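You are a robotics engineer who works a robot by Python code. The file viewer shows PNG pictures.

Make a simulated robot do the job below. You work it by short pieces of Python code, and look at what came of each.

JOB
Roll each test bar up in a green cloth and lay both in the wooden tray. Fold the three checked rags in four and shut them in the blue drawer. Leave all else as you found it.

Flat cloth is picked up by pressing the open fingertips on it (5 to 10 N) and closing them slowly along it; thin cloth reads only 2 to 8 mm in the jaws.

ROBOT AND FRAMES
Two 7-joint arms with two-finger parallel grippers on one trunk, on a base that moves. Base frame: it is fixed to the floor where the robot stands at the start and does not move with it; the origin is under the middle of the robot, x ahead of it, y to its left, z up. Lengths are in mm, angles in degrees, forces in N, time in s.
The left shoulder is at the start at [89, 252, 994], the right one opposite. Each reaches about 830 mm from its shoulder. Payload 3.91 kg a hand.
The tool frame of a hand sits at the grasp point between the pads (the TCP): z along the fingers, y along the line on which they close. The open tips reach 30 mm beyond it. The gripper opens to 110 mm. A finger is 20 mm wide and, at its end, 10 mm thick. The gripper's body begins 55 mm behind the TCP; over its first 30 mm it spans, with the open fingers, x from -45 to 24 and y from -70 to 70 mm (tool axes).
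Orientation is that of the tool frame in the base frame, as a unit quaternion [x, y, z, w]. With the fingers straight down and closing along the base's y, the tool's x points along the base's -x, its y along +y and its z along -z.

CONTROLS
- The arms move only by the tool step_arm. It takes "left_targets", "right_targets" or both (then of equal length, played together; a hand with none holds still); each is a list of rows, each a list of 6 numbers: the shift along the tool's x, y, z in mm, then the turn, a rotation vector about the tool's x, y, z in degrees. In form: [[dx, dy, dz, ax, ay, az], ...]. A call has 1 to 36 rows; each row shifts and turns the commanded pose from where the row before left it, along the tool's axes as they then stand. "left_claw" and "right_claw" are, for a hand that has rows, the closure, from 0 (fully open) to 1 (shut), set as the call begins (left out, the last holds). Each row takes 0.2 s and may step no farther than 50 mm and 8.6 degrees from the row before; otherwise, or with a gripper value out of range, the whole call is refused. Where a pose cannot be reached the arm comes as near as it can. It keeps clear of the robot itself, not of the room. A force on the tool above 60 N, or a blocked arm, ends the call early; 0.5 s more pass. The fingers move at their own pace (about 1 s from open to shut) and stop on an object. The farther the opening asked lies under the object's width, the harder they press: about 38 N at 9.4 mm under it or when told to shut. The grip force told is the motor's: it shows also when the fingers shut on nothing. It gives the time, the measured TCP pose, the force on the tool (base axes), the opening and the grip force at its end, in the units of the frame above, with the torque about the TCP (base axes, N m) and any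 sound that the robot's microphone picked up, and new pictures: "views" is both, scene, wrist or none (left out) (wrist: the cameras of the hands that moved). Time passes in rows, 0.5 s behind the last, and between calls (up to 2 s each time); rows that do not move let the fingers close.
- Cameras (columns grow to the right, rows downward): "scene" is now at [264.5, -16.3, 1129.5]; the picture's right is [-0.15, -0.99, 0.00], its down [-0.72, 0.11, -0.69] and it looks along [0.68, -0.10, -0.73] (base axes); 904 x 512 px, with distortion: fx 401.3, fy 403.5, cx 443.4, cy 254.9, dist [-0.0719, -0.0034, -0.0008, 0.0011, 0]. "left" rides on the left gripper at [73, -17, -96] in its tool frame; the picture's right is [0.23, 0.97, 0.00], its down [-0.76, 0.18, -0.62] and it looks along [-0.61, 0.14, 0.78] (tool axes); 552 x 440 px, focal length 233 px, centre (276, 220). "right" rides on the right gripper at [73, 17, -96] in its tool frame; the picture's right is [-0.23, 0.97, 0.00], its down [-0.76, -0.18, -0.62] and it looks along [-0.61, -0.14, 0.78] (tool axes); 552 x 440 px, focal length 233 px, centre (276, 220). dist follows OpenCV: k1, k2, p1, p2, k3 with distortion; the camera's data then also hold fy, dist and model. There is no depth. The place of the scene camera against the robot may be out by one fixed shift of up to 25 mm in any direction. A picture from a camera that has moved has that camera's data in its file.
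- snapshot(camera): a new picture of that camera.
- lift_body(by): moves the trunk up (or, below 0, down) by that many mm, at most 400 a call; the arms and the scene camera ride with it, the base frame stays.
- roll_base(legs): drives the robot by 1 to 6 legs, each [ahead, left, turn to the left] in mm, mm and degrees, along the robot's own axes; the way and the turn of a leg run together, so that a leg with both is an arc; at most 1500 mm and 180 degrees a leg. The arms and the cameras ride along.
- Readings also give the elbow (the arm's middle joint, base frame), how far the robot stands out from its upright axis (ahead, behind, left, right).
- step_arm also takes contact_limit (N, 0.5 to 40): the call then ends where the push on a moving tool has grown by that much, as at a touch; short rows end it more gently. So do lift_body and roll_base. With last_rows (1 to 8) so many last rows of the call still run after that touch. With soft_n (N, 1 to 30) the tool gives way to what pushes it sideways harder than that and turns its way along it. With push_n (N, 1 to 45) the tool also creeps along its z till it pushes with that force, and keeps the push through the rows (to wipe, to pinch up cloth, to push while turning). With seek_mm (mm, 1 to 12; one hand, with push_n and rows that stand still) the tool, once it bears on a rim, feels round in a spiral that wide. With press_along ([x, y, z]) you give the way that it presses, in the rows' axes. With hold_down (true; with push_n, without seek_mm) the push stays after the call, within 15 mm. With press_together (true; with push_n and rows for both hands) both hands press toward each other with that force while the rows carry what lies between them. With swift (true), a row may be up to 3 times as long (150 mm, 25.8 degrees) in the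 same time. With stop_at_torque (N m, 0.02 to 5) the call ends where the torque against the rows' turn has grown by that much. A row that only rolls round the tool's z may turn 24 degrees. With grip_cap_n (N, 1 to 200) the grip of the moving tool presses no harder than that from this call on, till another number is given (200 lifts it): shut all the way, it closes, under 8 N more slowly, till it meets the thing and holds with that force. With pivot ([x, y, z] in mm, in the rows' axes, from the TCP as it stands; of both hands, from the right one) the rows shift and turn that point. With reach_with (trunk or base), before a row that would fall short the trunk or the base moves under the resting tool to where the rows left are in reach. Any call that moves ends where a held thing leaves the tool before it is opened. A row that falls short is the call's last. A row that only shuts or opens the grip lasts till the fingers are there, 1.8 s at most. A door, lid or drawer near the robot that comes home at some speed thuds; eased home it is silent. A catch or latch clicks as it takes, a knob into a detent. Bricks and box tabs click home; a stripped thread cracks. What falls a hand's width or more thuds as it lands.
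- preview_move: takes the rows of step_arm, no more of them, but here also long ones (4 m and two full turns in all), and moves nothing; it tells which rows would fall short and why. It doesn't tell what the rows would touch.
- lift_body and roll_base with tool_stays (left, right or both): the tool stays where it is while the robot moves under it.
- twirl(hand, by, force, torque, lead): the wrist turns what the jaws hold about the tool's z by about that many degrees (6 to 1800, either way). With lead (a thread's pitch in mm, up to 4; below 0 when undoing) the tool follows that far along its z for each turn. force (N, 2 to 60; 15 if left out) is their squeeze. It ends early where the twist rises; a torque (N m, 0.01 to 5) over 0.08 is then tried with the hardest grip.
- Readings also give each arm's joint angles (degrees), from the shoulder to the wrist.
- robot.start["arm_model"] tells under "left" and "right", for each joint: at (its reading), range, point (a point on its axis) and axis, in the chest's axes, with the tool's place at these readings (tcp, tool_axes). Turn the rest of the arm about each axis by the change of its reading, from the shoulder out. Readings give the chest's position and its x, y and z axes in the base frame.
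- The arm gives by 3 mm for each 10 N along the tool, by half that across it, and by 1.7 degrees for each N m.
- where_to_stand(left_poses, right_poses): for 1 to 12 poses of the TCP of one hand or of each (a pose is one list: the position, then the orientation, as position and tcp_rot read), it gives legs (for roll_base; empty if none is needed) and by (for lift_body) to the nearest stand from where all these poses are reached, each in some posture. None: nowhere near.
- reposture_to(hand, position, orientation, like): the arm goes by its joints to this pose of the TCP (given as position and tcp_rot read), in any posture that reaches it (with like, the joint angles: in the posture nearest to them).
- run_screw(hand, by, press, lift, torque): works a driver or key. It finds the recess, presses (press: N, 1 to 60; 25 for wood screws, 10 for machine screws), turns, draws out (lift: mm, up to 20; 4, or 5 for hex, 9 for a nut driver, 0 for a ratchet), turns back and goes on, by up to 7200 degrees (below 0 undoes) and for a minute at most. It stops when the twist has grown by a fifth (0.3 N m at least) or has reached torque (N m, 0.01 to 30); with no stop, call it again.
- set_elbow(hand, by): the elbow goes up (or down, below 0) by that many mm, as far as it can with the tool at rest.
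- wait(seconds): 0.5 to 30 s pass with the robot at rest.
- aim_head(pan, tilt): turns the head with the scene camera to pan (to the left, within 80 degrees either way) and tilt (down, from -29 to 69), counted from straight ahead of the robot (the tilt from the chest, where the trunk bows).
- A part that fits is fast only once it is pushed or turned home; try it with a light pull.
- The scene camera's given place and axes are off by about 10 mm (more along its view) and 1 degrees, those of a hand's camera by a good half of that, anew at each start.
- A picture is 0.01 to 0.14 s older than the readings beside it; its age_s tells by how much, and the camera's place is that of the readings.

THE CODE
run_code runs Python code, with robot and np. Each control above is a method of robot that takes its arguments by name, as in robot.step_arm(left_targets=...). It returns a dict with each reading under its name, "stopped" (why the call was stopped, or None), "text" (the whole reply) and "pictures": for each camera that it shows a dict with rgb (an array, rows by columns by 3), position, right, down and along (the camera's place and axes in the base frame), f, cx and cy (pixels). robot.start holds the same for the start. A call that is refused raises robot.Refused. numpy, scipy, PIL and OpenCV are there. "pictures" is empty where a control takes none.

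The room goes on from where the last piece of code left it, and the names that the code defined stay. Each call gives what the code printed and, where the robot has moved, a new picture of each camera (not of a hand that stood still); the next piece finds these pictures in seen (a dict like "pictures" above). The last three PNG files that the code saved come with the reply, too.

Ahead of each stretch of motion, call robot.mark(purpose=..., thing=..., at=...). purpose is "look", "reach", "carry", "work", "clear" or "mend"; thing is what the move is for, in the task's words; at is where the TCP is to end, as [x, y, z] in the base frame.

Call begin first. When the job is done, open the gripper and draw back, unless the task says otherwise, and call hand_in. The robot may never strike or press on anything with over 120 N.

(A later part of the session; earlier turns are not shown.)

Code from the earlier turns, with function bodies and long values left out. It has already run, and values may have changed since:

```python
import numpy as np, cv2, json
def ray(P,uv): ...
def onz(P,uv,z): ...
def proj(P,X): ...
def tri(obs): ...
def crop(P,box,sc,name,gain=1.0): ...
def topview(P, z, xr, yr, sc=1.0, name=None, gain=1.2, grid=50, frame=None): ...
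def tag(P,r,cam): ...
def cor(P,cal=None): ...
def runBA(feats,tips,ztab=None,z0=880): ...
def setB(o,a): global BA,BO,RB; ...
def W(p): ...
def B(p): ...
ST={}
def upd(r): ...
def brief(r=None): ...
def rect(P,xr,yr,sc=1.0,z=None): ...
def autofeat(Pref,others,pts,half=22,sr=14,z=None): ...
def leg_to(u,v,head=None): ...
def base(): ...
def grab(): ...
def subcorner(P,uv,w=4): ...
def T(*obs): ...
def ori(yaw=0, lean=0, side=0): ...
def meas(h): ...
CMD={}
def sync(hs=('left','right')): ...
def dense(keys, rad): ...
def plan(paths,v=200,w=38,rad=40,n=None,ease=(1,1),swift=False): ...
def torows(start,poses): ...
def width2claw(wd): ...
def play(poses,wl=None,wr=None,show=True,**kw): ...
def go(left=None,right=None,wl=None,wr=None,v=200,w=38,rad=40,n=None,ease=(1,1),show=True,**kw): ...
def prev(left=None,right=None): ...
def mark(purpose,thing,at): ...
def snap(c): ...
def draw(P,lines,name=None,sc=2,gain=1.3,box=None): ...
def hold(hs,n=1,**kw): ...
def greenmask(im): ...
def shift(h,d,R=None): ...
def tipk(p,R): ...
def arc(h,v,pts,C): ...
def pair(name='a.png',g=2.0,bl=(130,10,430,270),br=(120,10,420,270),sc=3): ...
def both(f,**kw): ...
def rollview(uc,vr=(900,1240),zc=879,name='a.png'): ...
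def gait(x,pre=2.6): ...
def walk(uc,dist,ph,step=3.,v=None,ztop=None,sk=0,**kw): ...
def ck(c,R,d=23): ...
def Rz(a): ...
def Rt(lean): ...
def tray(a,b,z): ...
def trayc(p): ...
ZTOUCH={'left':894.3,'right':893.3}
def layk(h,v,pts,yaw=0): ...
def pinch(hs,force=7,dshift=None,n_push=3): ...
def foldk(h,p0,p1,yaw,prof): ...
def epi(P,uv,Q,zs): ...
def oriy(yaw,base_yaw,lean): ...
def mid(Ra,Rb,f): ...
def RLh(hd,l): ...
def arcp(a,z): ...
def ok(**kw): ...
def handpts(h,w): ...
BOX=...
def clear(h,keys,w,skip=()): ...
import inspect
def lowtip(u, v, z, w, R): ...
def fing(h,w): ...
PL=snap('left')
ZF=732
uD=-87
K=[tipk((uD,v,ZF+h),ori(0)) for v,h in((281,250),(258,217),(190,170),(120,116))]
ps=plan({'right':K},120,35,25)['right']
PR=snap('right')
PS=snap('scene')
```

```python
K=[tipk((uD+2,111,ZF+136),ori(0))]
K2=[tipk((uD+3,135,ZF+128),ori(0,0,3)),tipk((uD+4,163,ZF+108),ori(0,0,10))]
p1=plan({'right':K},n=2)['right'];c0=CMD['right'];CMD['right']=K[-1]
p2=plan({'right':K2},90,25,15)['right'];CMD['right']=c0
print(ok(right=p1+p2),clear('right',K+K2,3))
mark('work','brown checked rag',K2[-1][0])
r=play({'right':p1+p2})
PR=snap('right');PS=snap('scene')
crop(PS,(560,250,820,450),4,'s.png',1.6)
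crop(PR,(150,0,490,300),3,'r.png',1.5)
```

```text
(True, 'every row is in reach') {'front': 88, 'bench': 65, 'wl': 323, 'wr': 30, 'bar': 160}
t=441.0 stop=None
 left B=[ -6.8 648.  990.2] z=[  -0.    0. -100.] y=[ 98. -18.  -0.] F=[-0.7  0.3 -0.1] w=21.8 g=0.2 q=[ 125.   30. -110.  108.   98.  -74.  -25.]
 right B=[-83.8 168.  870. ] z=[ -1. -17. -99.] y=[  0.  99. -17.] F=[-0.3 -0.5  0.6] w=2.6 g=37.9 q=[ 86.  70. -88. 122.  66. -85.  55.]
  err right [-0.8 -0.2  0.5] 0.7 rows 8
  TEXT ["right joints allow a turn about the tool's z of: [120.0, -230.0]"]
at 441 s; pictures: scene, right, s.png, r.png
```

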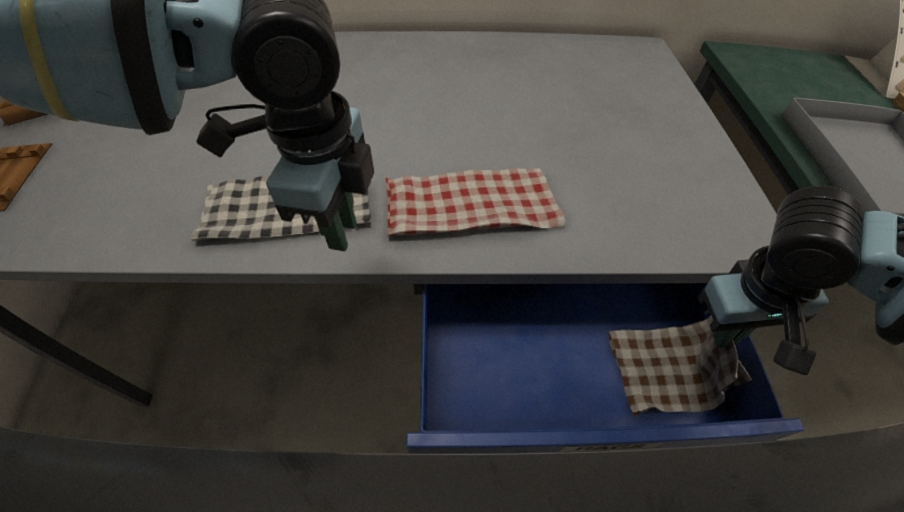

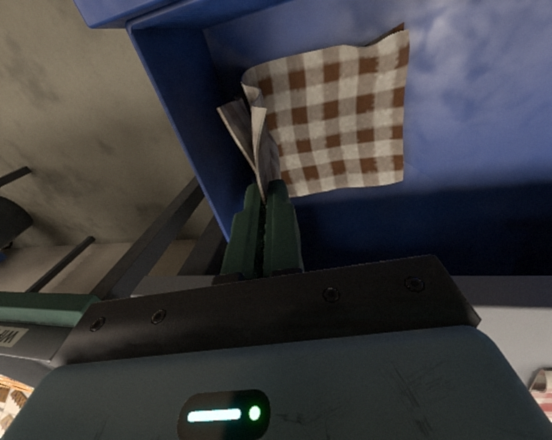

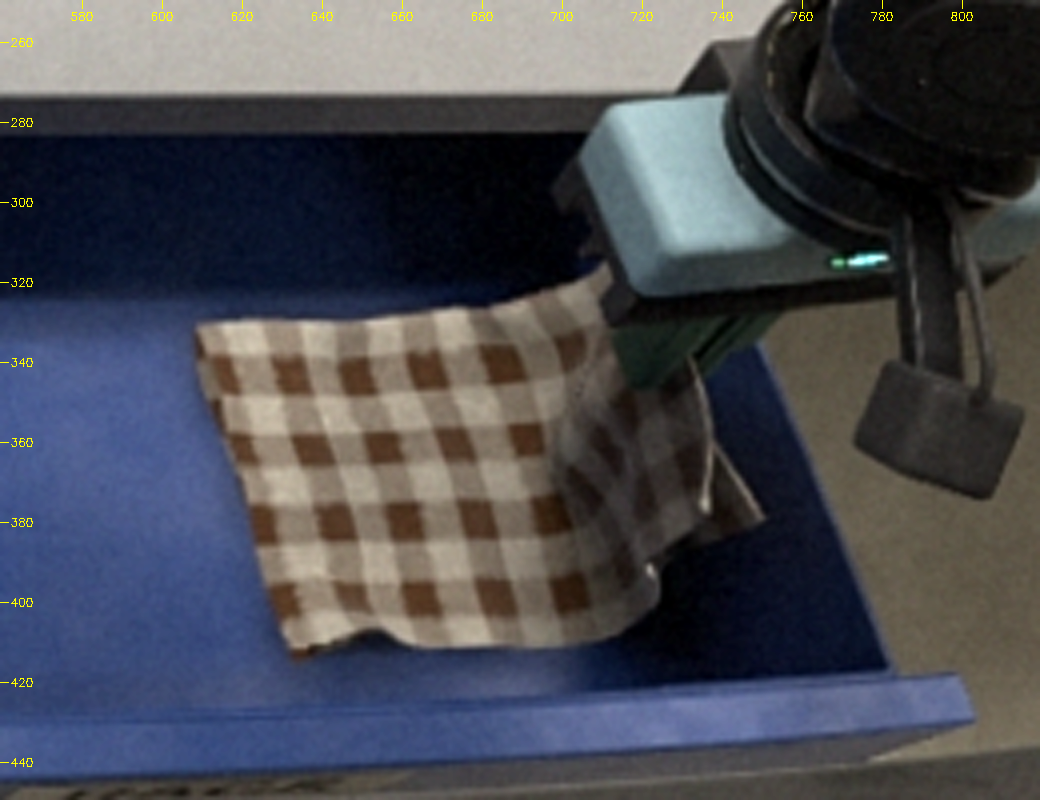

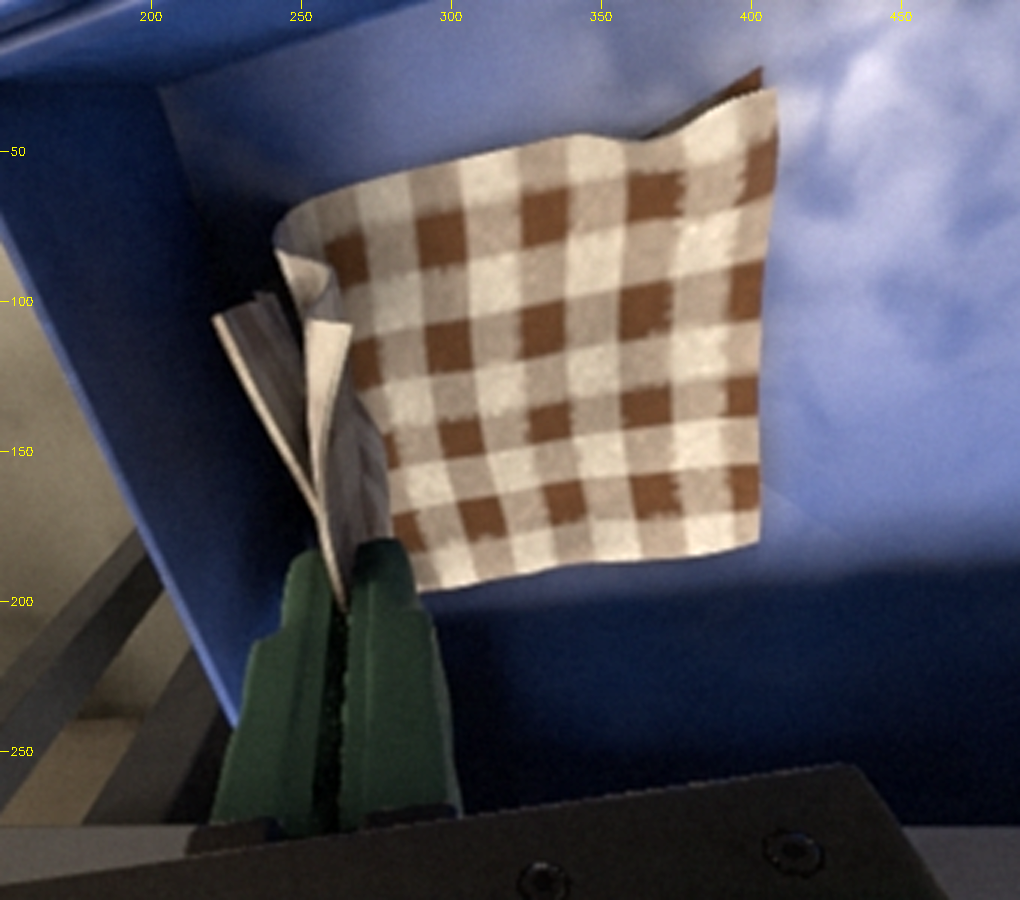

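```python
for n,a,b in [('top open corner',(632,412),(409,29)),('low open',(633,415),(403.5,22)),('crease',(608,331),(403,180))]:
    print(n,T((PS,a),(PR,b)))
print([np.round(B(onz(cor(PR),uv,735))) for uv in((409,29),(404,100),(403,180))],[np.round(B(onz(cor(PS),uv,735))) for uv in((632,412),(608,331))])
E=264
K=[tipk((uD+4,E-64,ZF+86),ori(0,0,18)),tipk((uD+4,E-38,ZF+56),ori(0,0,27)),tipk((uD+4,E-20,ZF+24),ori(0,0,35))]
ps=plan({'right':K},80,25,25)['right'];print(len(ps),ok(right=ps),clear('right',K,14))
```

```text
top open corner (array([-143.8,  262.7,  726.5]), [array([-0. , -0.1]), array([-0. , -0.2])])
low open (array([-147.8,  259.8,  721.8]), [array([0.2, 0.4]), array([0.2, 1. ])])
crease (array([-16.6, 270.2, 728.2]), [array([-0. ,  0.1]), array([-0. ,  0.1])])
[array([-144.,  261.,  735.]), array([-97., 262., 735.]), array([-21., 268., 735.])] [array([-146.,  267.,  735.]), array([-20., 273., 735.])]
10 (True, 'every row is in reach') {'front': 8, 'bench': 41, 'wl': 163, 'wr': 45, 'bar': 69}
at 441 s; pictures: scene
```

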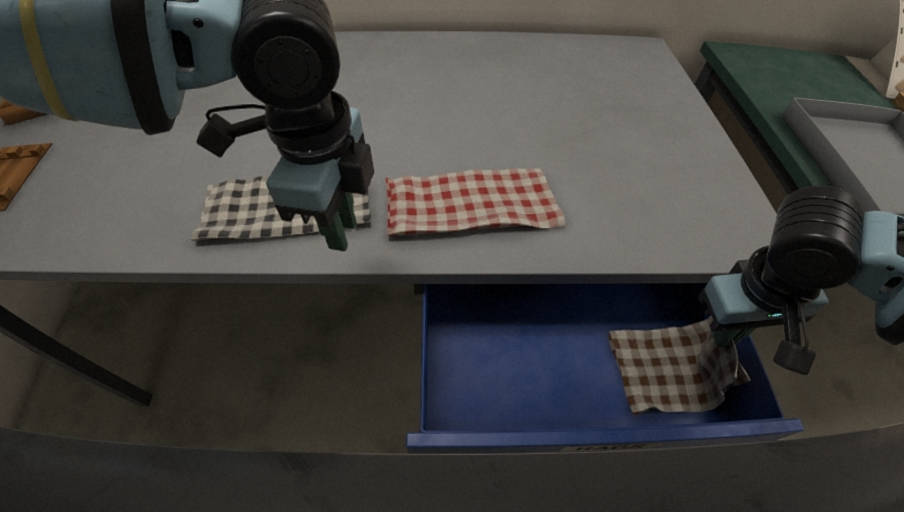

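```python
K=[tipk((-84,E-64,ZF+84),ori(0,0,18)),tipk((-84,E-38,ZF+52),ori(0,0,27)),tipk((-83,E-19,ZF+19),ori(0,0,35))]
ps=plan({'right':K},80,25,25)['right'];print(len(ps),ok(right=ps),clear('right',K,14))
mark('work','brown checked rag',K[-1][0])
r=play({'right':ps})
PR=snap('right');PS=snap('scene')
crop(PS,(560,250,820,450),4,'s.png',1.6)
crop(PR,(60,0,400,300),3,'r.png',1.5)
```

```text
11 (True, 'every row is in reach') {'front': 8, 'bench': 38, 'wl': 160, 'wr': 44, 'bar': 64}
t=444.1 stop=None
 left B=[ -6.8 647.9 990.3] z=[  -0.    0. -100.] y=[ 98. -18.  -0.] F=[-0.7  0.3 -0.1] w=21.8 g=0.0 q=[ 125.   30. -110.  108.   98.  -74.  -25.]
 right B=[-84.8 262.  775.6] z=[ -1. -57. -82.] y=[ -0.  82. -57.] F=[-0.2 -0.8  1.1] w=2.6 g=38.4 q=[  79.   38. -100.  107.   49. -106.   77.]
  err right [-1.8 -0.2  0. ] 0.8 rows 11
  TEXT ["right joints allow a turn about the tool's z of: [100.0, -260.0]"]
at 444 s; pictures: scene, right, s.png, r.png
```

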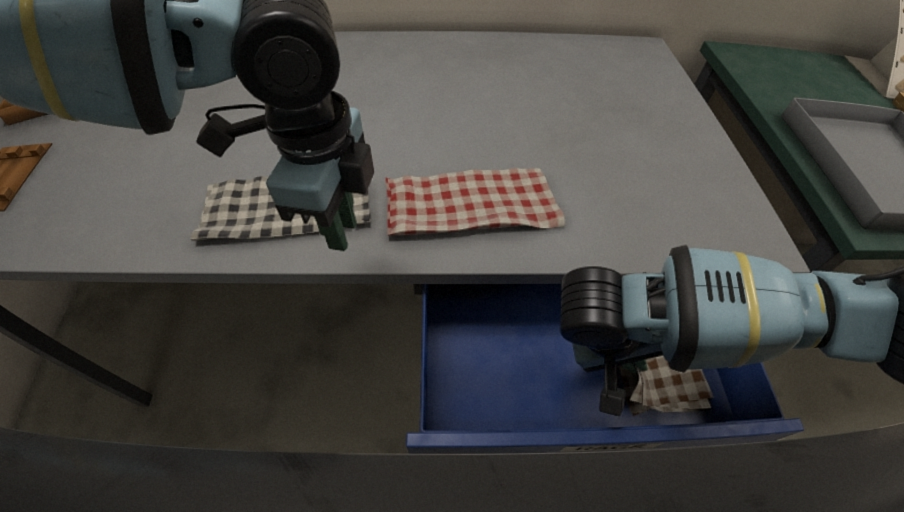

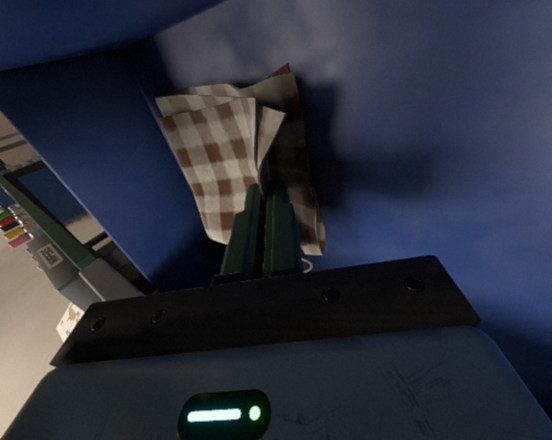

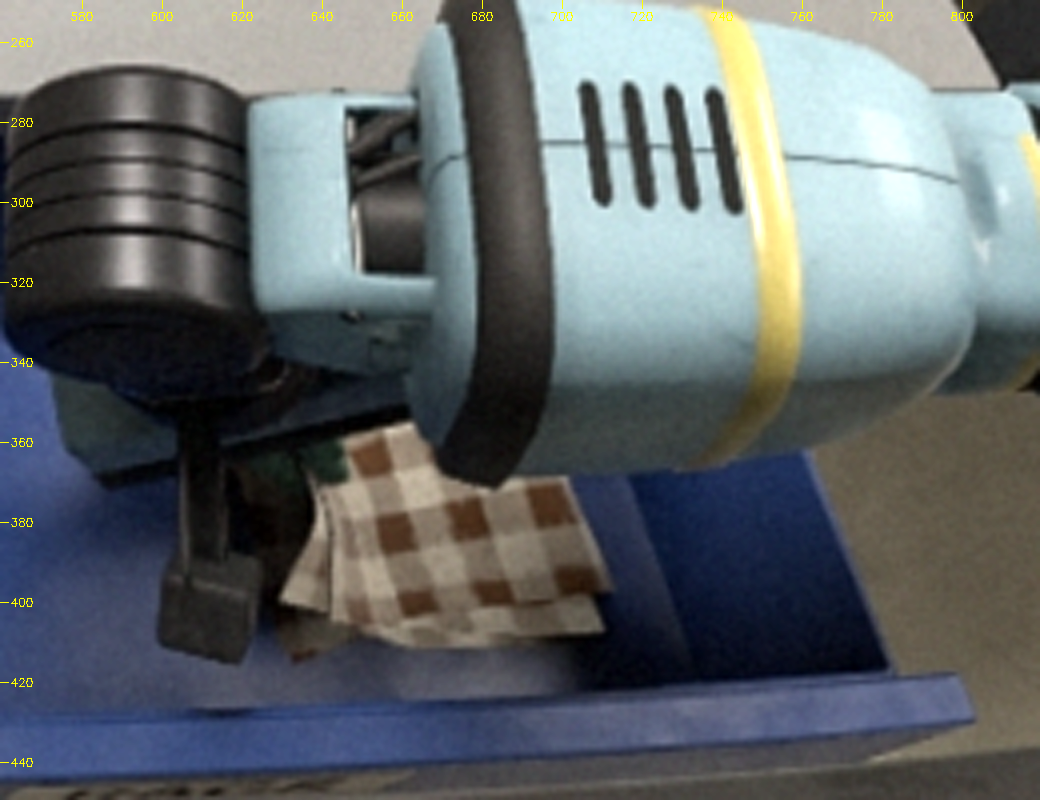

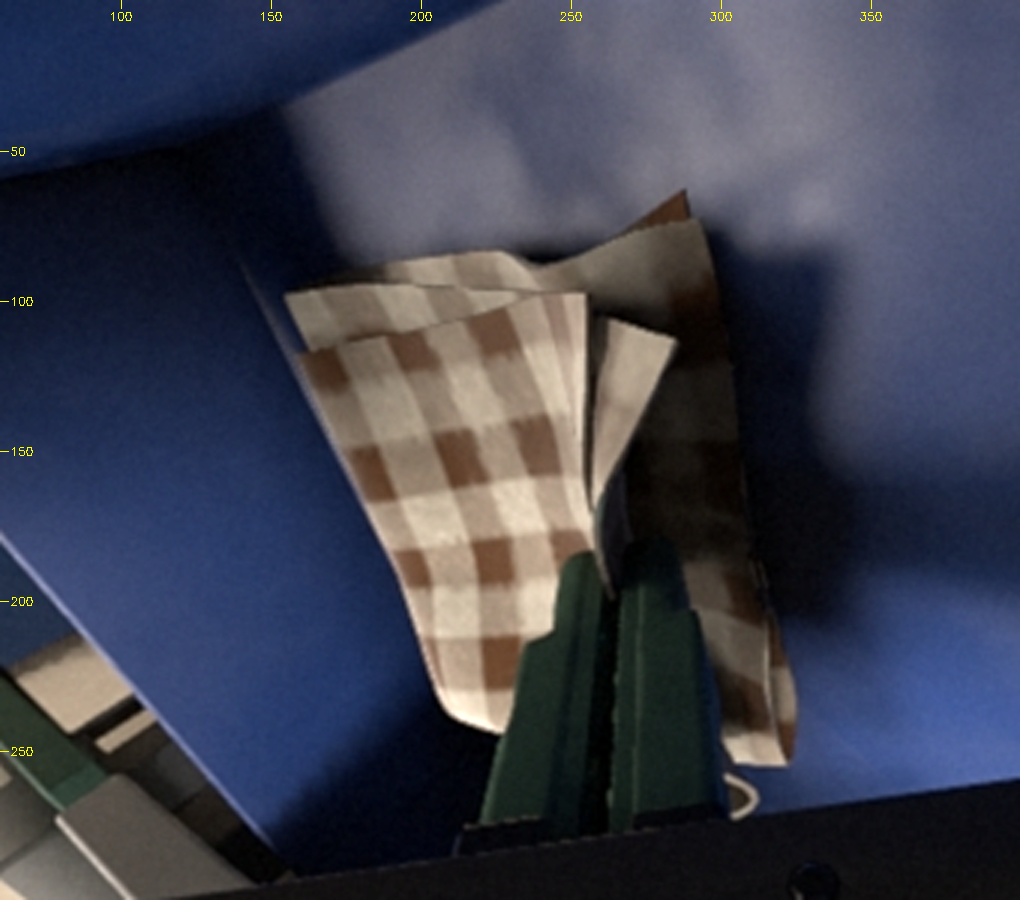

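```python
for n,a,b in [('inner corner',(629,399.5),(285,113)),('outer corner',(643,407),(255,97)),('low open',(633,415),(288,63)),('fold inner',(710.5,407.5),(155,97.5)),('fold outer',(712,397),(158,118))]:
    print(n,T((PS,a),(PR,b)))
print(B(ST['right_elbow']),base())
```

```text
inner corner (array([-138.1,  283.1,  769.6]), [array([0.1, 0.6]), array([0.3, 2.4])])
outer corner (array([-143.4,  258.7,  755.7]), [array([-0. , -0.8]), array([ 0. , -2.7])])
low open (array([-151.4,  269.2,  741.7]), [array([ 0.1, -0.2]), array([ 0.4, -0.7])])
fold inner (array([-146.5,  150.6,  742.9]), [array([0. , 0.3]), array([0.1, 0.5])])
fold outer (array([-132.4,  144.2,  744.9]), [array([0.1, 0.5]), array([0.3, 1. ])])
[-170.    97.9 1043.9] (array([-454.6,  528.6]), np.float64(-0.01))
at 444 s; pictures: none, as the robot has not moved
```

```python
PS=snap('scene');PL=snap('left')
topview(cor(PS),872,(-20,280),(330,950),2,'s.png',grid=20,frame=W,gain=1.3)
topview(cor(PL),872,(-20,280),(480,950),2,'l.png',grid=20,frame=W,gain=1.0)
```

```text
at 444 s; pictures: s.png, l.png
```

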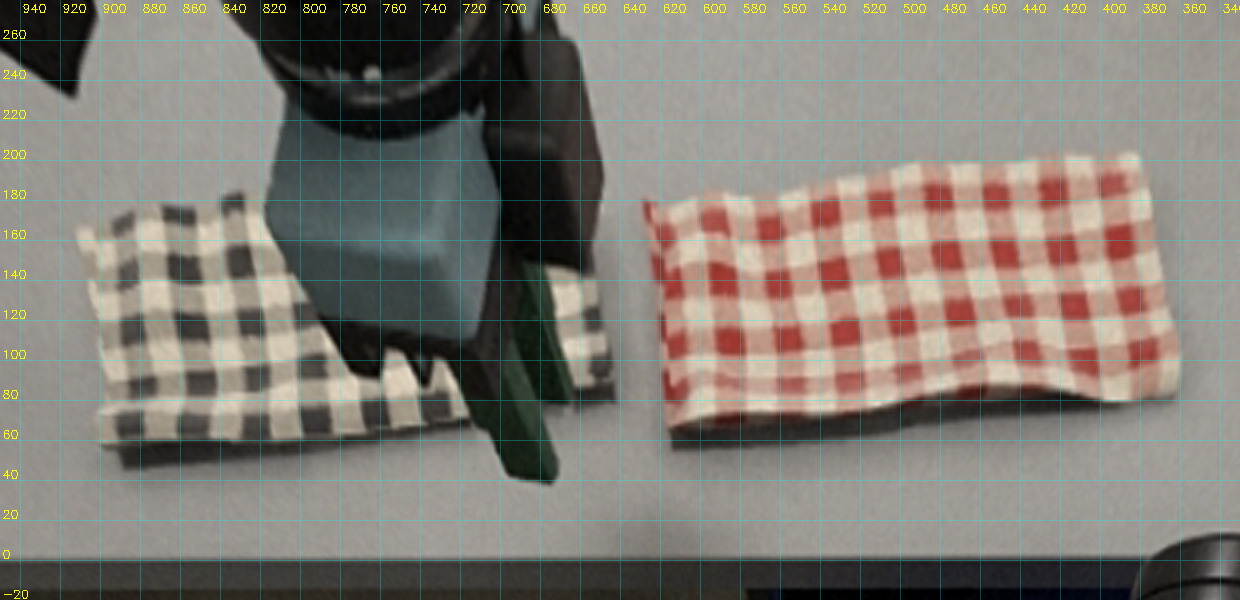

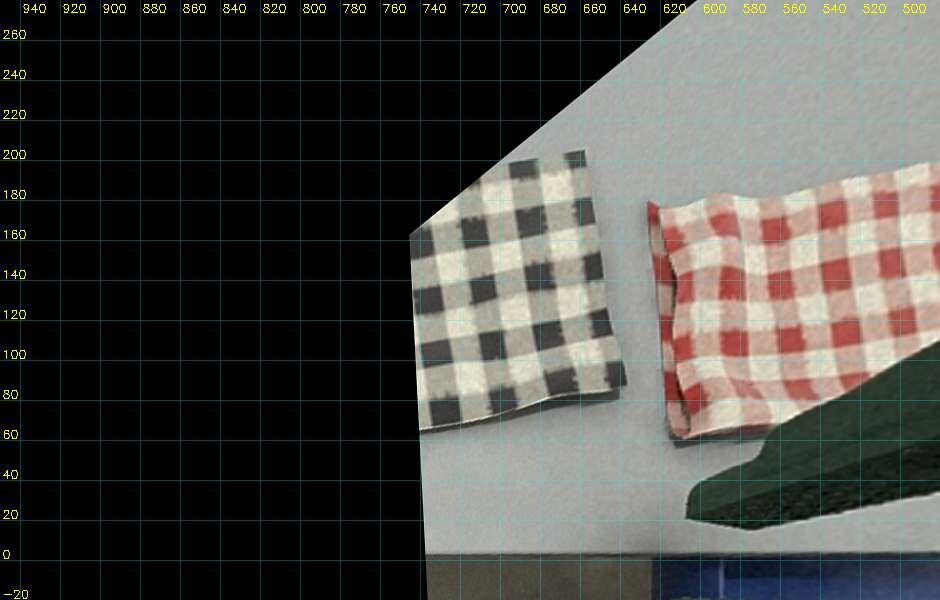

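```python
import linecache
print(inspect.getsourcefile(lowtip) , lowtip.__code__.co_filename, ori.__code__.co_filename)
ks=[k for k in linecache.cache if k.startswith(lowtip.__code__.co_filename[:5])]
print(len(ks),ks[-30:])
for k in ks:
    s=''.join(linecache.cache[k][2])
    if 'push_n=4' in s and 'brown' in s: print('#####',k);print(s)
```

```text
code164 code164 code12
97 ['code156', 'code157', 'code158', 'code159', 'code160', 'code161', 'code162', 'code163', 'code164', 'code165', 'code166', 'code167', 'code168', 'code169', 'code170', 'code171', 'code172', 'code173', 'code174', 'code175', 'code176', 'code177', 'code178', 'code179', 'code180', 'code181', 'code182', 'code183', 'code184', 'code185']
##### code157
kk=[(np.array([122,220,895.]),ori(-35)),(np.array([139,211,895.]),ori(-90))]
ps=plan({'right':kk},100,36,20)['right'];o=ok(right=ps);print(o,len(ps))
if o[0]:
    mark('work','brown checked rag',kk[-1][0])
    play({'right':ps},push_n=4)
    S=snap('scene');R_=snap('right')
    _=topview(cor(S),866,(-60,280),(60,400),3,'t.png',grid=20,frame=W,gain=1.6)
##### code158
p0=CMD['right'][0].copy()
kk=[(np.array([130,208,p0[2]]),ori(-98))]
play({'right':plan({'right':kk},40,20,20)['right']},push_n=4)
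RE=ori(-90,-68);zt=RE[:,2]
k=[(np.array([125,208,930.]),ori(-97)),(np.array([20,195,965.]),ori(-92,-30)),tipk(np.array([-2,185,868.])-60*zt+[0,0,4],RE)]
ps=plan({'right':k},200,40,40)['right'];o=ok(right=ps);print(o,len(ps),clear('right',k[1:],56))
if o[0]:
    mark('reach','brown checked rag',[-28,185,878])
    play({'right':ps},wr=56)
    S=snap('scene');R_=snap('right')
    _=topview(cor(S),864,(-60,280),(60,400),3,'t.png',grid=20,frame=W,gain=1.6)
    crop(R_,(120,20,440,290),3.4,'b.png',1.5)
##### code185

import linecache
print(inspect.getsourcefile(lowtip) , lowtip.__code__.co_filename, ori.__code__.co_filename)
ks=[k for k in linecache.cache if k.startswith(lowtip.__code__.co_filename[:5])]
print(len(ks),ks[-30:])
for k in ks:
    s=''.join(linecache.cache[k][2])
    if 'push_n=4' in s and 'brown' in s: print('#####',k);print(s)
at 444 s; pictures: none, as the robot has not moved
```

```python
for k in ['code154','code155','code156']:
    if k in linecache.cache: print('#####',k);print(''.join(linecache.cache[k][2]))
print(ZTOUCH)
```

```text
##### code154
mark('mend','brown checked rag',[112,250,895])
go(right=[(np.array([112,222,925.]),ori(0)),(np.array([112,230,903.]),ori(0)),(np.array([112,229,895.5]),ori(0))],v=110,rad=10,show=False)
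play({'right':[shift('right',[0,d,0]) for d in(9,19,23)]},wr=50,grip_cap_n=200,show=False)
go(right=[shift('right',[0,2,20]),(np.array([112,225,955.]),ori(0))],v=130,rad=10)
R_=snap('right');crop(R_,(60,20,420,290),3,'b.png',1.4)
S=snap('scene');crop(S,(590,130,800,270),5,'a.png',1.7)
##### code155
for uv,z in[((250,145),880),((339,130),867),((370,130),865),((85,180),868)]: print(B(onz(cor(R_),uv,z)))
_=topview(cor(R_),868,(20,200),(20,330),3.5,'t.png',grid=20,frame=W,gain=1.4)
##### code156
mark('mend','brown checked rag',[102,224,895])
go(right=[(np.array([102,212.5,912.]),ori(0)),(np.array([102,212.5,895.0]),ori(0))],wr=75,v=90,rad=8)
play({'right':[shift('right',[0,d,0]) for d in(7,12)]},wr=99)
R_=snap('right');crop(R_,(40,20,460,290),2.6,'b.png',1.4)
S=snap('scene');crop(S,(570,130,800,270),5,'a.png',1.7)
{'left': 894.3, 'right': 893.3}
at 444 s; pictures: none, as the robot has not moved
```

```python
Kb=[tipk((-30,600,1125),ori(-60)),tipk((-85,420,1075),ori(0)),tipk((-85,405,1000),ori(0)),tipk((-85,500,900),ori(0)),tipk((-85,575,850),ori(0)),tipk((-85,490,815),ori(0,0,-12)),tipk((-85,445,751),ori(0,0,-25))]
prev(left=Kb)
Kr=[tipk((-84,320,900),ori(0)),(np.array([130,514,930.]),ori(5)),(np.array([130,514,895.]),ori(5)),(np.array([86,420,895.]),ori(98)),(np.array([60,420,950.]),ori(95,-15)),lowtip(-40,420,860,50,ori(90,-65)),lowtip(1,420,842,50,ori(90,-65)),tipk((40,420,1060),ori(90,-20)),tipk((20,420,1125),ori(80,-12)),tipk((-85,420,1075),ori(0)),tipk((-85,420,1000),ori(0)),tipk((-85,245,860),ori(0)),tipk((-85,385,751),ori(0,0,25))]
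prev(right=Kr)
```

```text
left hand would fall short: row 6, 7 (row 6: the arm would meet the robot's body; short by 5.0 mm and 1.0 degrees; the last pose is in reach with the trunk moved by -150.0 mm; with reach_with the robot looks for a place from which the rows are in reach)
every row is in reach
at 444 s; pictures: scene
```

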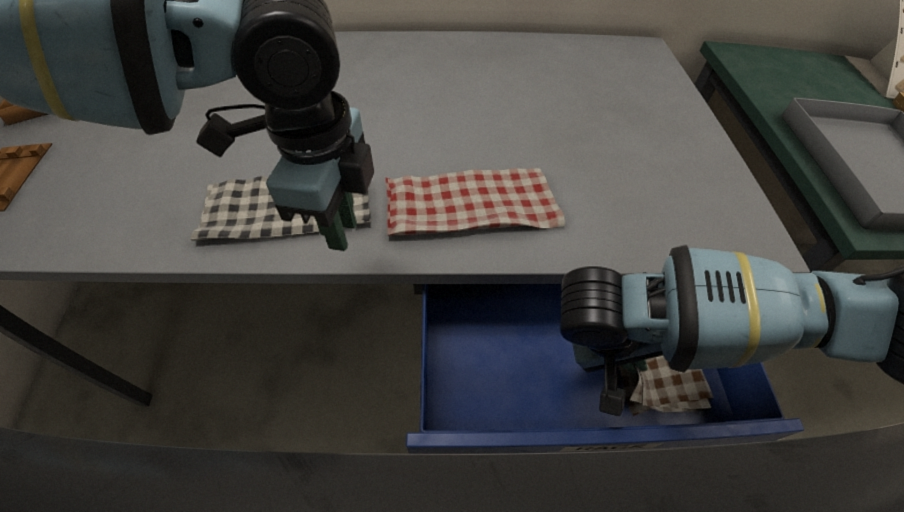

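```python
R35=ori(0,0,35)
mark('clear','brown checked rag',[-84,320,880])
hold(['right'],1,wr=14,show=False)
K=[tipk((-83,E+2,ZF+24),R35),tipk((-83,E+26,ZF+38),ori(0,0,32)),tipk((-82,E+55,ZF+120),ori(0,0,18))]
p1=plan({'right':K},130,30,20,ease=(1,0))['right']
print(ok(right=p1),clear('right',K,14))
play({'right':p1},show=False)
K=[(np.array([-40,370,950.]),ori(2,0,6)),(np.array([100,495,955.]),ori(5)),(np.array([129,514,930.]),ori(5))]
mark('reach','red checked rag',K[-1][0])
p2=plan({'right':K},220,30,40,ease=(0,1))['right'];print(ok(right=p2),clear('right',K,99))
r=play({'right':p2},wr=99)
PR=snap('right');PS=snap('scene')
crop(PS,(560,290,760,440),5,'s.png',1.7)
topview(cor(PR),872,(20,260),(350,680),3,'r.png',grid=20,frame=W,gain=1.2)
```

```text
TEXT ["right joints allow a turn about the tool's z of: [100.0, -260.0]"]
(True, 'every row is in reach') {'front': 8, 'bench': 39, 'wl': 140, 'wr': 128, 'bar': 66}
  TEXT ["right joints allow a turn about the tool's z of: [90.0, -260.0]"]
(True, 'every row is in reach') {'front': 94, 'bench': 38, 'wl': 111, 'wr': 164, 'bar': 136}
t=448.8 stop=None
 left B=[ -6.7 647.9 990.3] z=[  -0.    0. -100.] y=[ 98. -18.  -0.] F=[-0.9  0.3 -0.1] w=21.8 g=0.0 q=[ 125.   30. -110.  108.   98.  -74.  -25.]
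 right B=[128.7 513.7 929.3] z=[  -1.   -0. -100.] y=[ -9. 100.   0.] F=[-0.1 -0.3  0.7] w=98.8 g=0.1 q=[ 98.   4. -82.  57.  76. -90.  47.]
  err right [-0.3 -0.3 -0.7] 0.6 rows 9
  TEXT ["right joints allow a turn about the tool's z of: [130.0, -220.0]"]
at 449 s; pictures: scene, right, s.png, r.png
```

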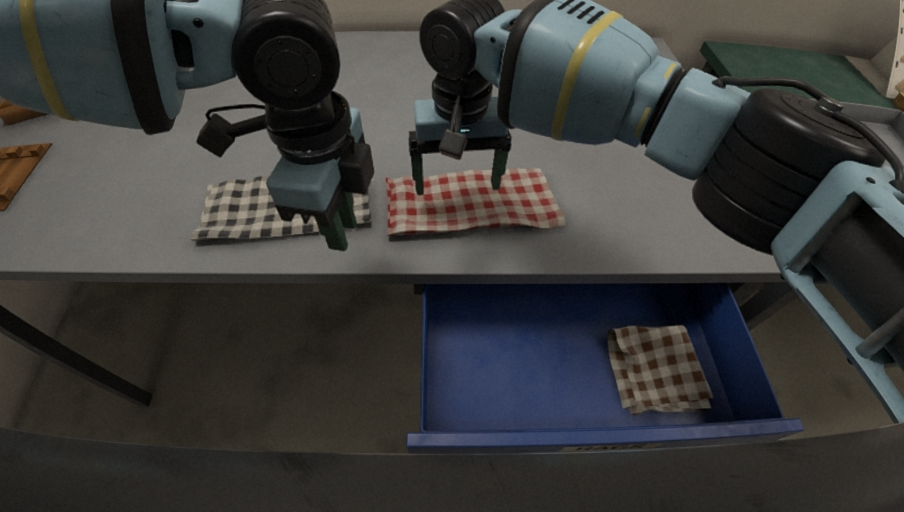

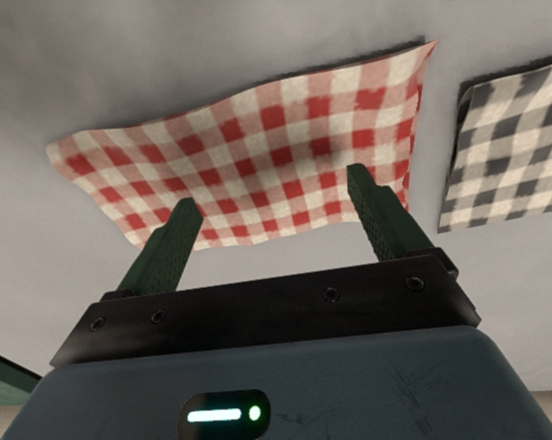

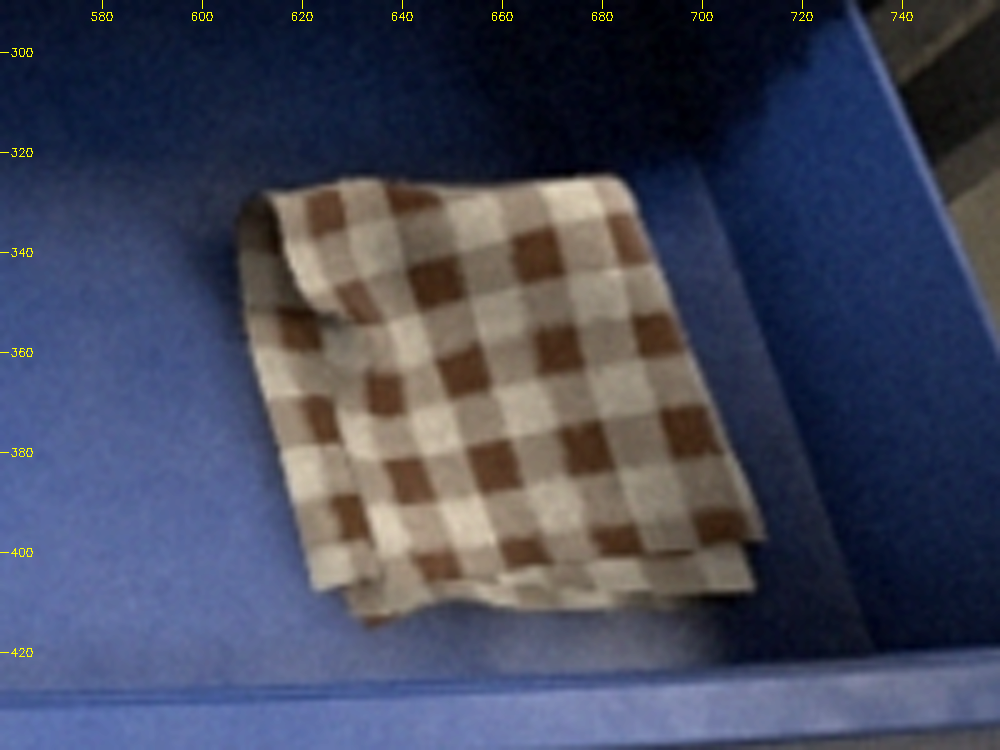

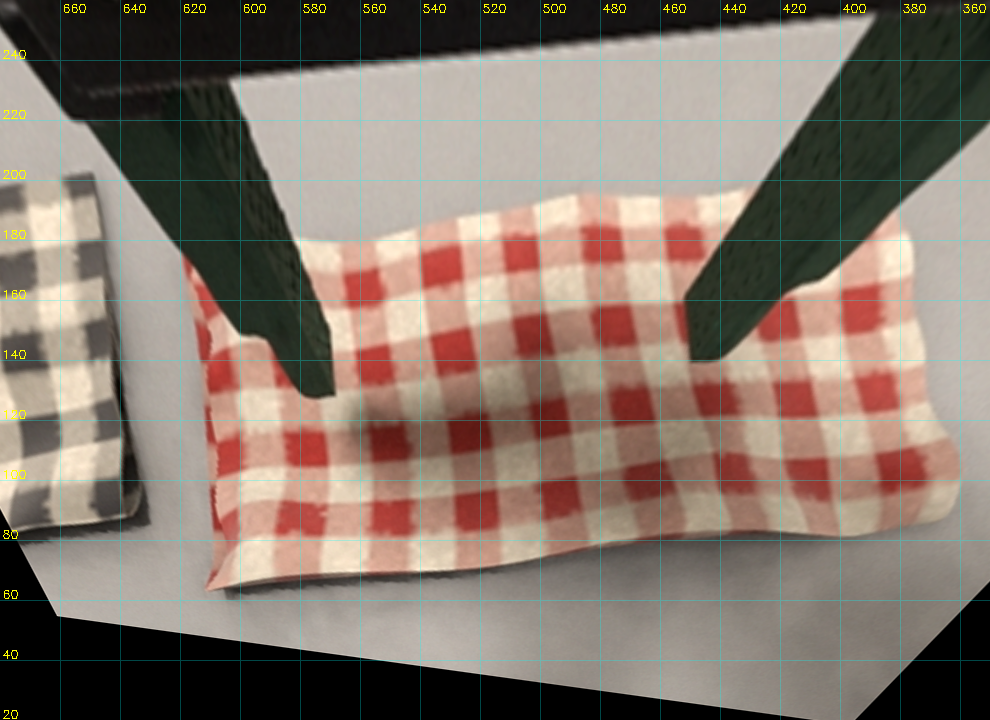

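```python
kk=[(np.array([128,507,895.]),ori(30)),(np.array([124,493,895.]),ori(62)),(np.array([108,472,895.]),ori(86)),(np.array([88,464,895.]),ori(91))]
k0=(np.array([128,514,895.5]),ori(5))
print(ok(right=[k0]+kk+[(np.array([70,462,950.]),ori(90,-15)),lowtip(-40,462,860,50,ori(90,-65)),lowtip(1,462,842,50,ori(90,-65))]))
mark('reach','red checked rag',k0[0])
go(right=[k0],v=70,show=False)
mark('work','red checked rag',kk[-1][0])
hold(['right'],2,push_n=4,show=False)
z=CMD['right'][0][2];print(z)
kk=[(np.array([p[0],p[1],z]),R) for p,R in kk]
r=play({'right':plan({'right':kk},80,32,20)['right']},push_n=4)
PR=snap('right');PS=snap('scene')
topview(cor(PS),868,(-60,280),(330,680),3,'s.png',grid=20,frame=W,gain=1.4)
crop(PR,(60,0,500,300),2.4,'r.png',1.2)
```

```text
(True, 'every row is in reach')
  TEXT ["right joints allow a turn about the tool's z of: [130.0, -220.0]"]
  TEXT ["right joints allow a turn about the tool's z of: [130.0, -220.0]"]
893.8
t=454.4 stop=None
 left B=[ -6.9 648.1 990.2] z=[  -0.    0. -100.] y=[ 98. -18.  -0.] F=[-0.8 -0.  -0.2] w=21.8 g=0.0 q=[ 125.   30. -110.  108.   98.  -74.  -25.]
 right B=[ 88.4 463.9 894. ] z=[   0.    0. -100.] y=[-100.   -2.   -0.] F=[0.7 0.3 3.7] w=98.8 g=0.2 q=[ 95.  17. -86.  76.  76. -86. -31.]
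  err right [0. 0. 0.] 0.0 rows 16
  TEXT ["right joints allow a turn about the tool's z of: [210.0, -140.0]"]
at 454 s; pictures: scene, right, s.png, r.png
```

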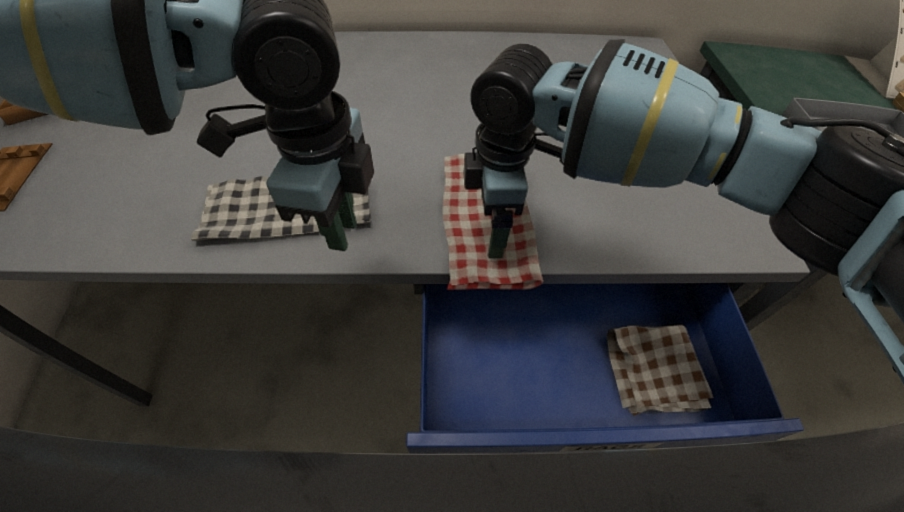

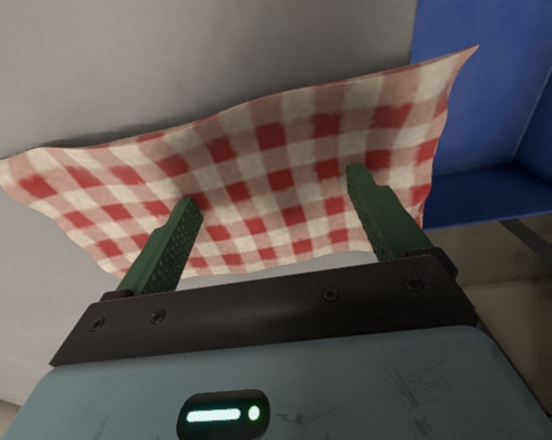

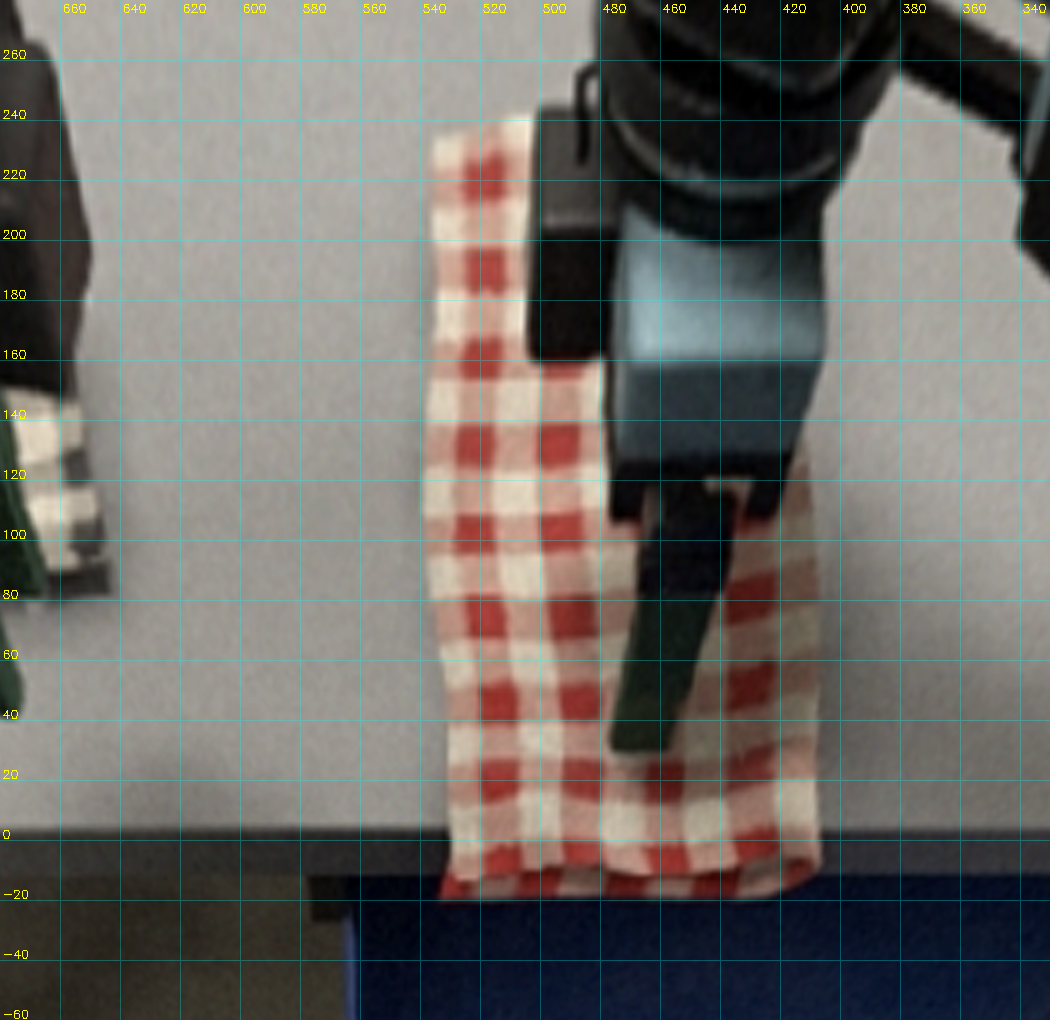

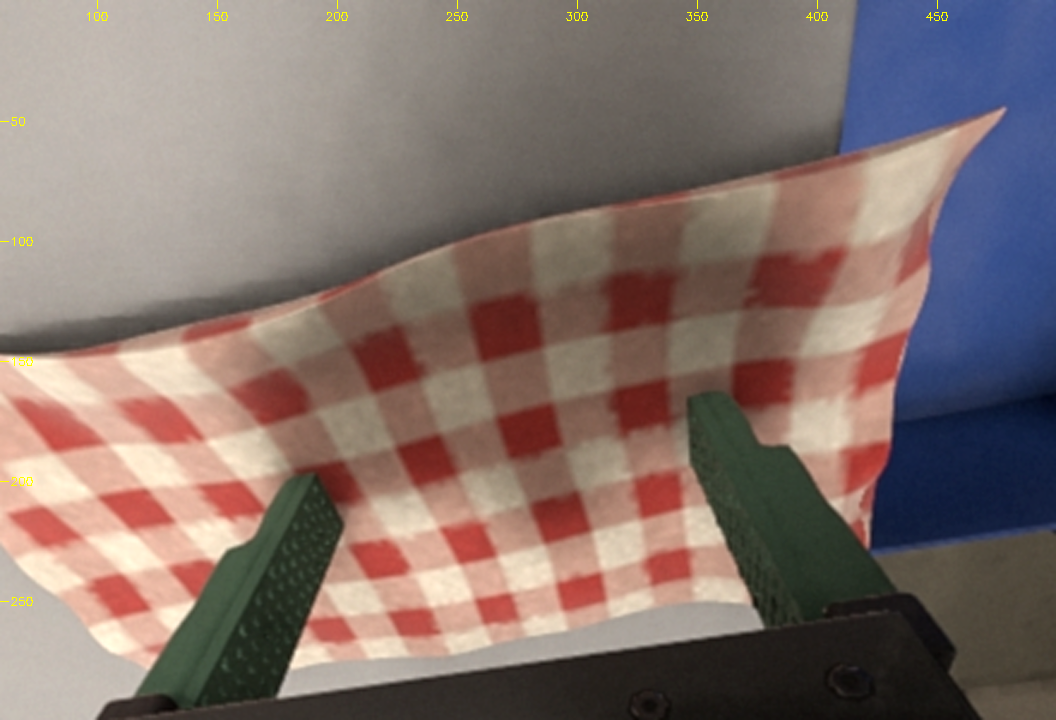

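```python
PL=snap('left')
crop(PS,(435,250,555,305),9,'s.png',1.4)
topview(cor(PR),868,(-50,70),(390,560),6,'r.png',grid=10,frame=W,gain=1.3)
crop(PL,(220,160,400,310),6,'l.png',1.1)
```

```text
at 454 s; pictures: s.png, r.png, l.png
```

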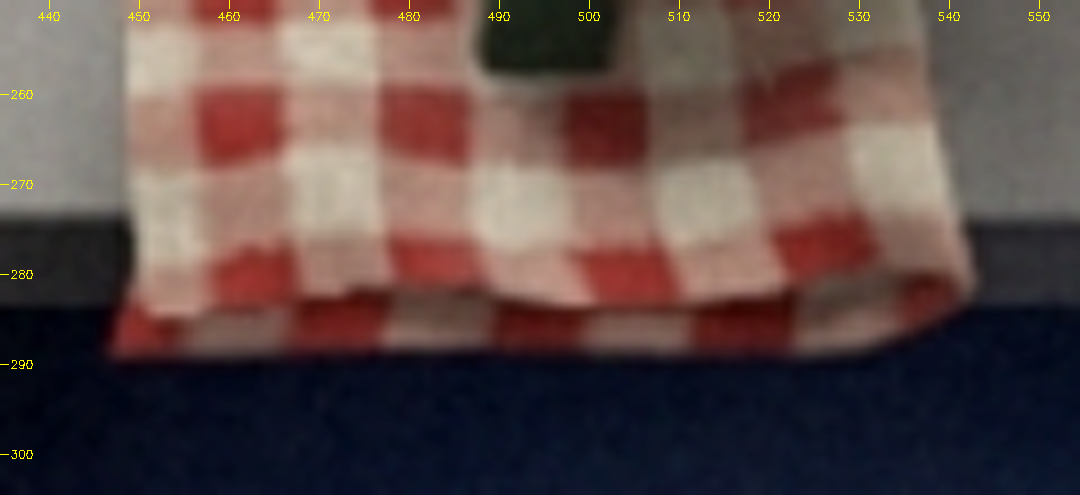

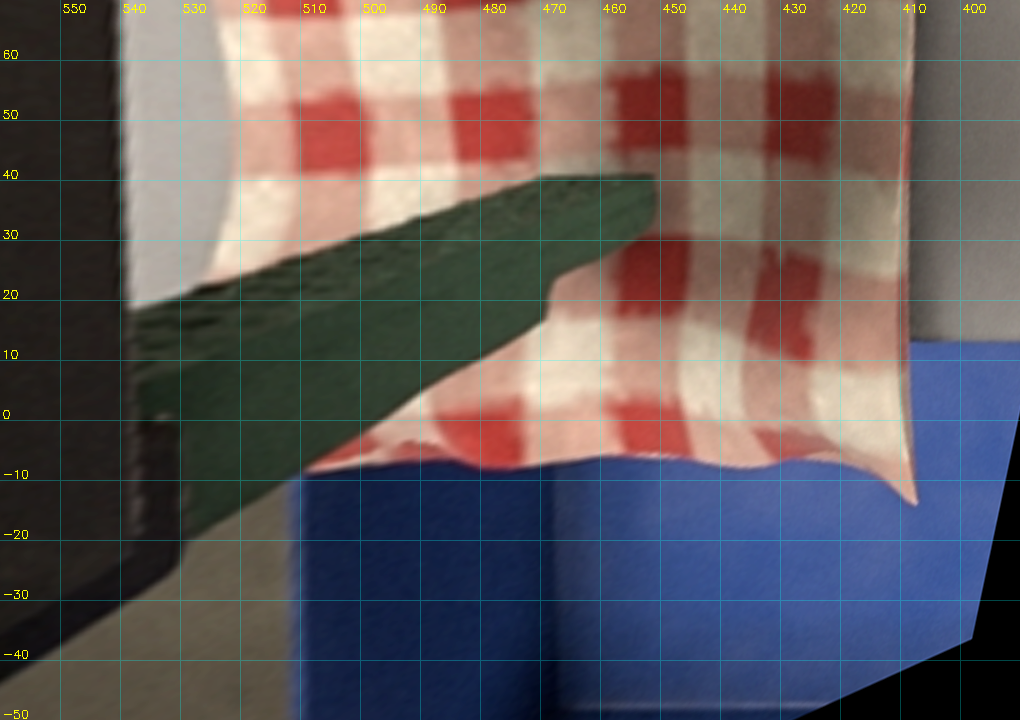

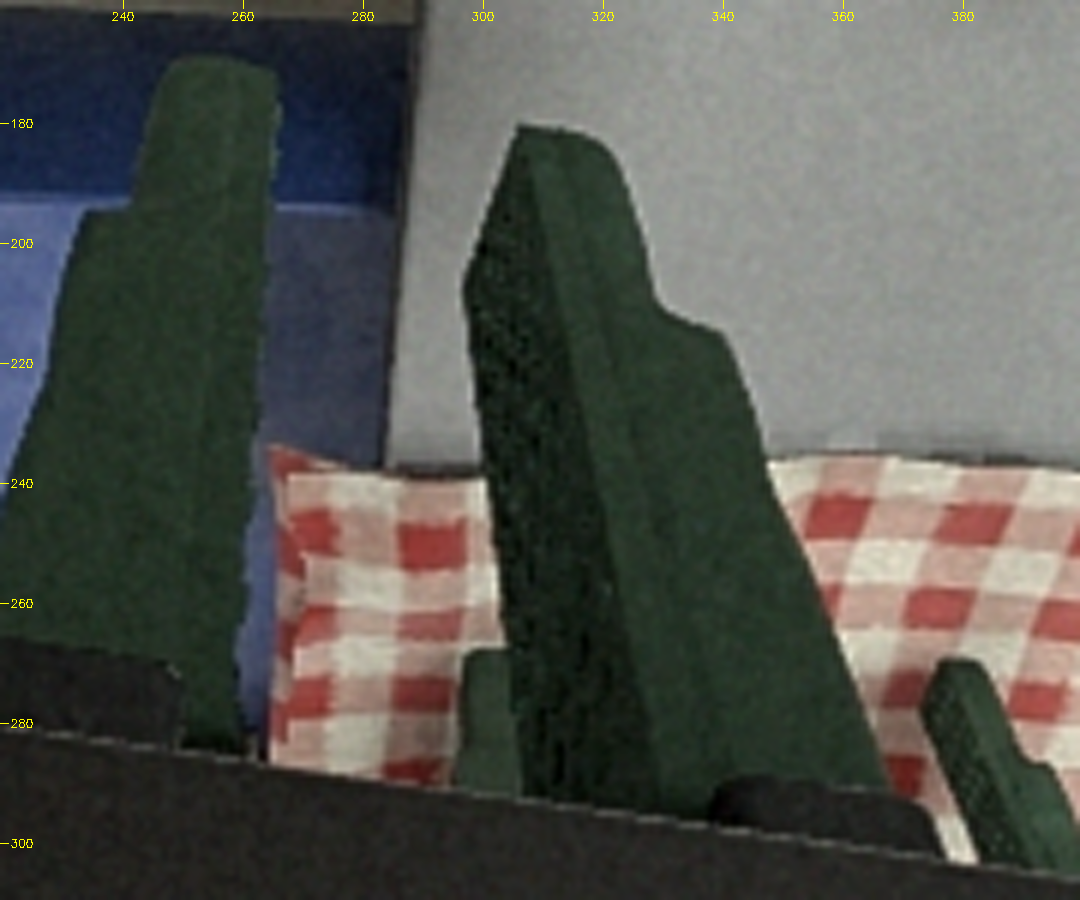

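```python
vR=467;Rg=ori(90,-68);wG=50
BOX['cloth']=([-22,405,848],[250,540,880])
K=[(np.array([78,465,935.]),ori(91,-3)),(np.array([-25,466,962.]),ori(90,-38)),lowtip(-44,vR,856,wG,Rg)]
c0=CMD['right'];CMD['right']=(np.array([78,465,925.]),ori(91));print(clear('right',K,wG));CMD['right']=c0
print(ok(right=K))
mark('work','red checked rag',[82,464,894])
play({'right':[shift('right',[-3,0,0]),shift('right',[-6.5,0,0])]},push_n=4,show=False)
ps=plan({'right':K},180,40,30)['right'];print(len(ps),ok(right=ps))
mark('reach','red checked rag',K[-1][0])
play({'right':ps[:2]},show=False)
r=play({'right':ps[2:]},wr=wG)
PR=snap('right');PS=snap('scene');PL=snap('left')
L=[[(6,300,862.5),(6,700,862.5)],[(6,300,835),(6,700,835)]]
draw(PR,fing('right',wG)+L,'r.png',sc=3,box=(130,20,430,300))
crop(PL,(180,180,340,300),6,'l.png',1.1)
```

```text
{'front': 28, 'bench': 37, 'wl': 51, 'wr': 273, 'bar': 107, 'cloth': 15}
(True, 'every row is in reach')
  TEXT ["right joints allow a turn about the tool's z of: [220.0, -140.0]"]
11 (True, 'every row is in reach')
  TEXT ["right joints allow a turn about the tool's z of: [210.0, -140.0]"]
t=458.3 stop=None
 left B=[ -6.8 648.  990.3] z=[  -0.    0. -100.] y=[ 98. -18.  -0.] F=[-0.8  0.2  0.1] w=21.8 g=0.0 q=[ 125.   30. -110.  108.   98.  -74.  -25.]
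 right B=[-62.3 466.6 890.3] z=[ 92.  -0. -38.] y=[-38.  -0. -92.] F=[ 2.4 -1.4  0.5] w=50.0 g=0.2 q=[  88.   18. -121.  126.   -9. -110.   26.]
  err right [ 0.1 -0.4 -0.1] 0.5 rows 9
  TEXT ["right joints allow a turn about the tool's z of: [210.0, -240.0]"]
at 458 s; pictures: scene, right, r.png, l.png
```

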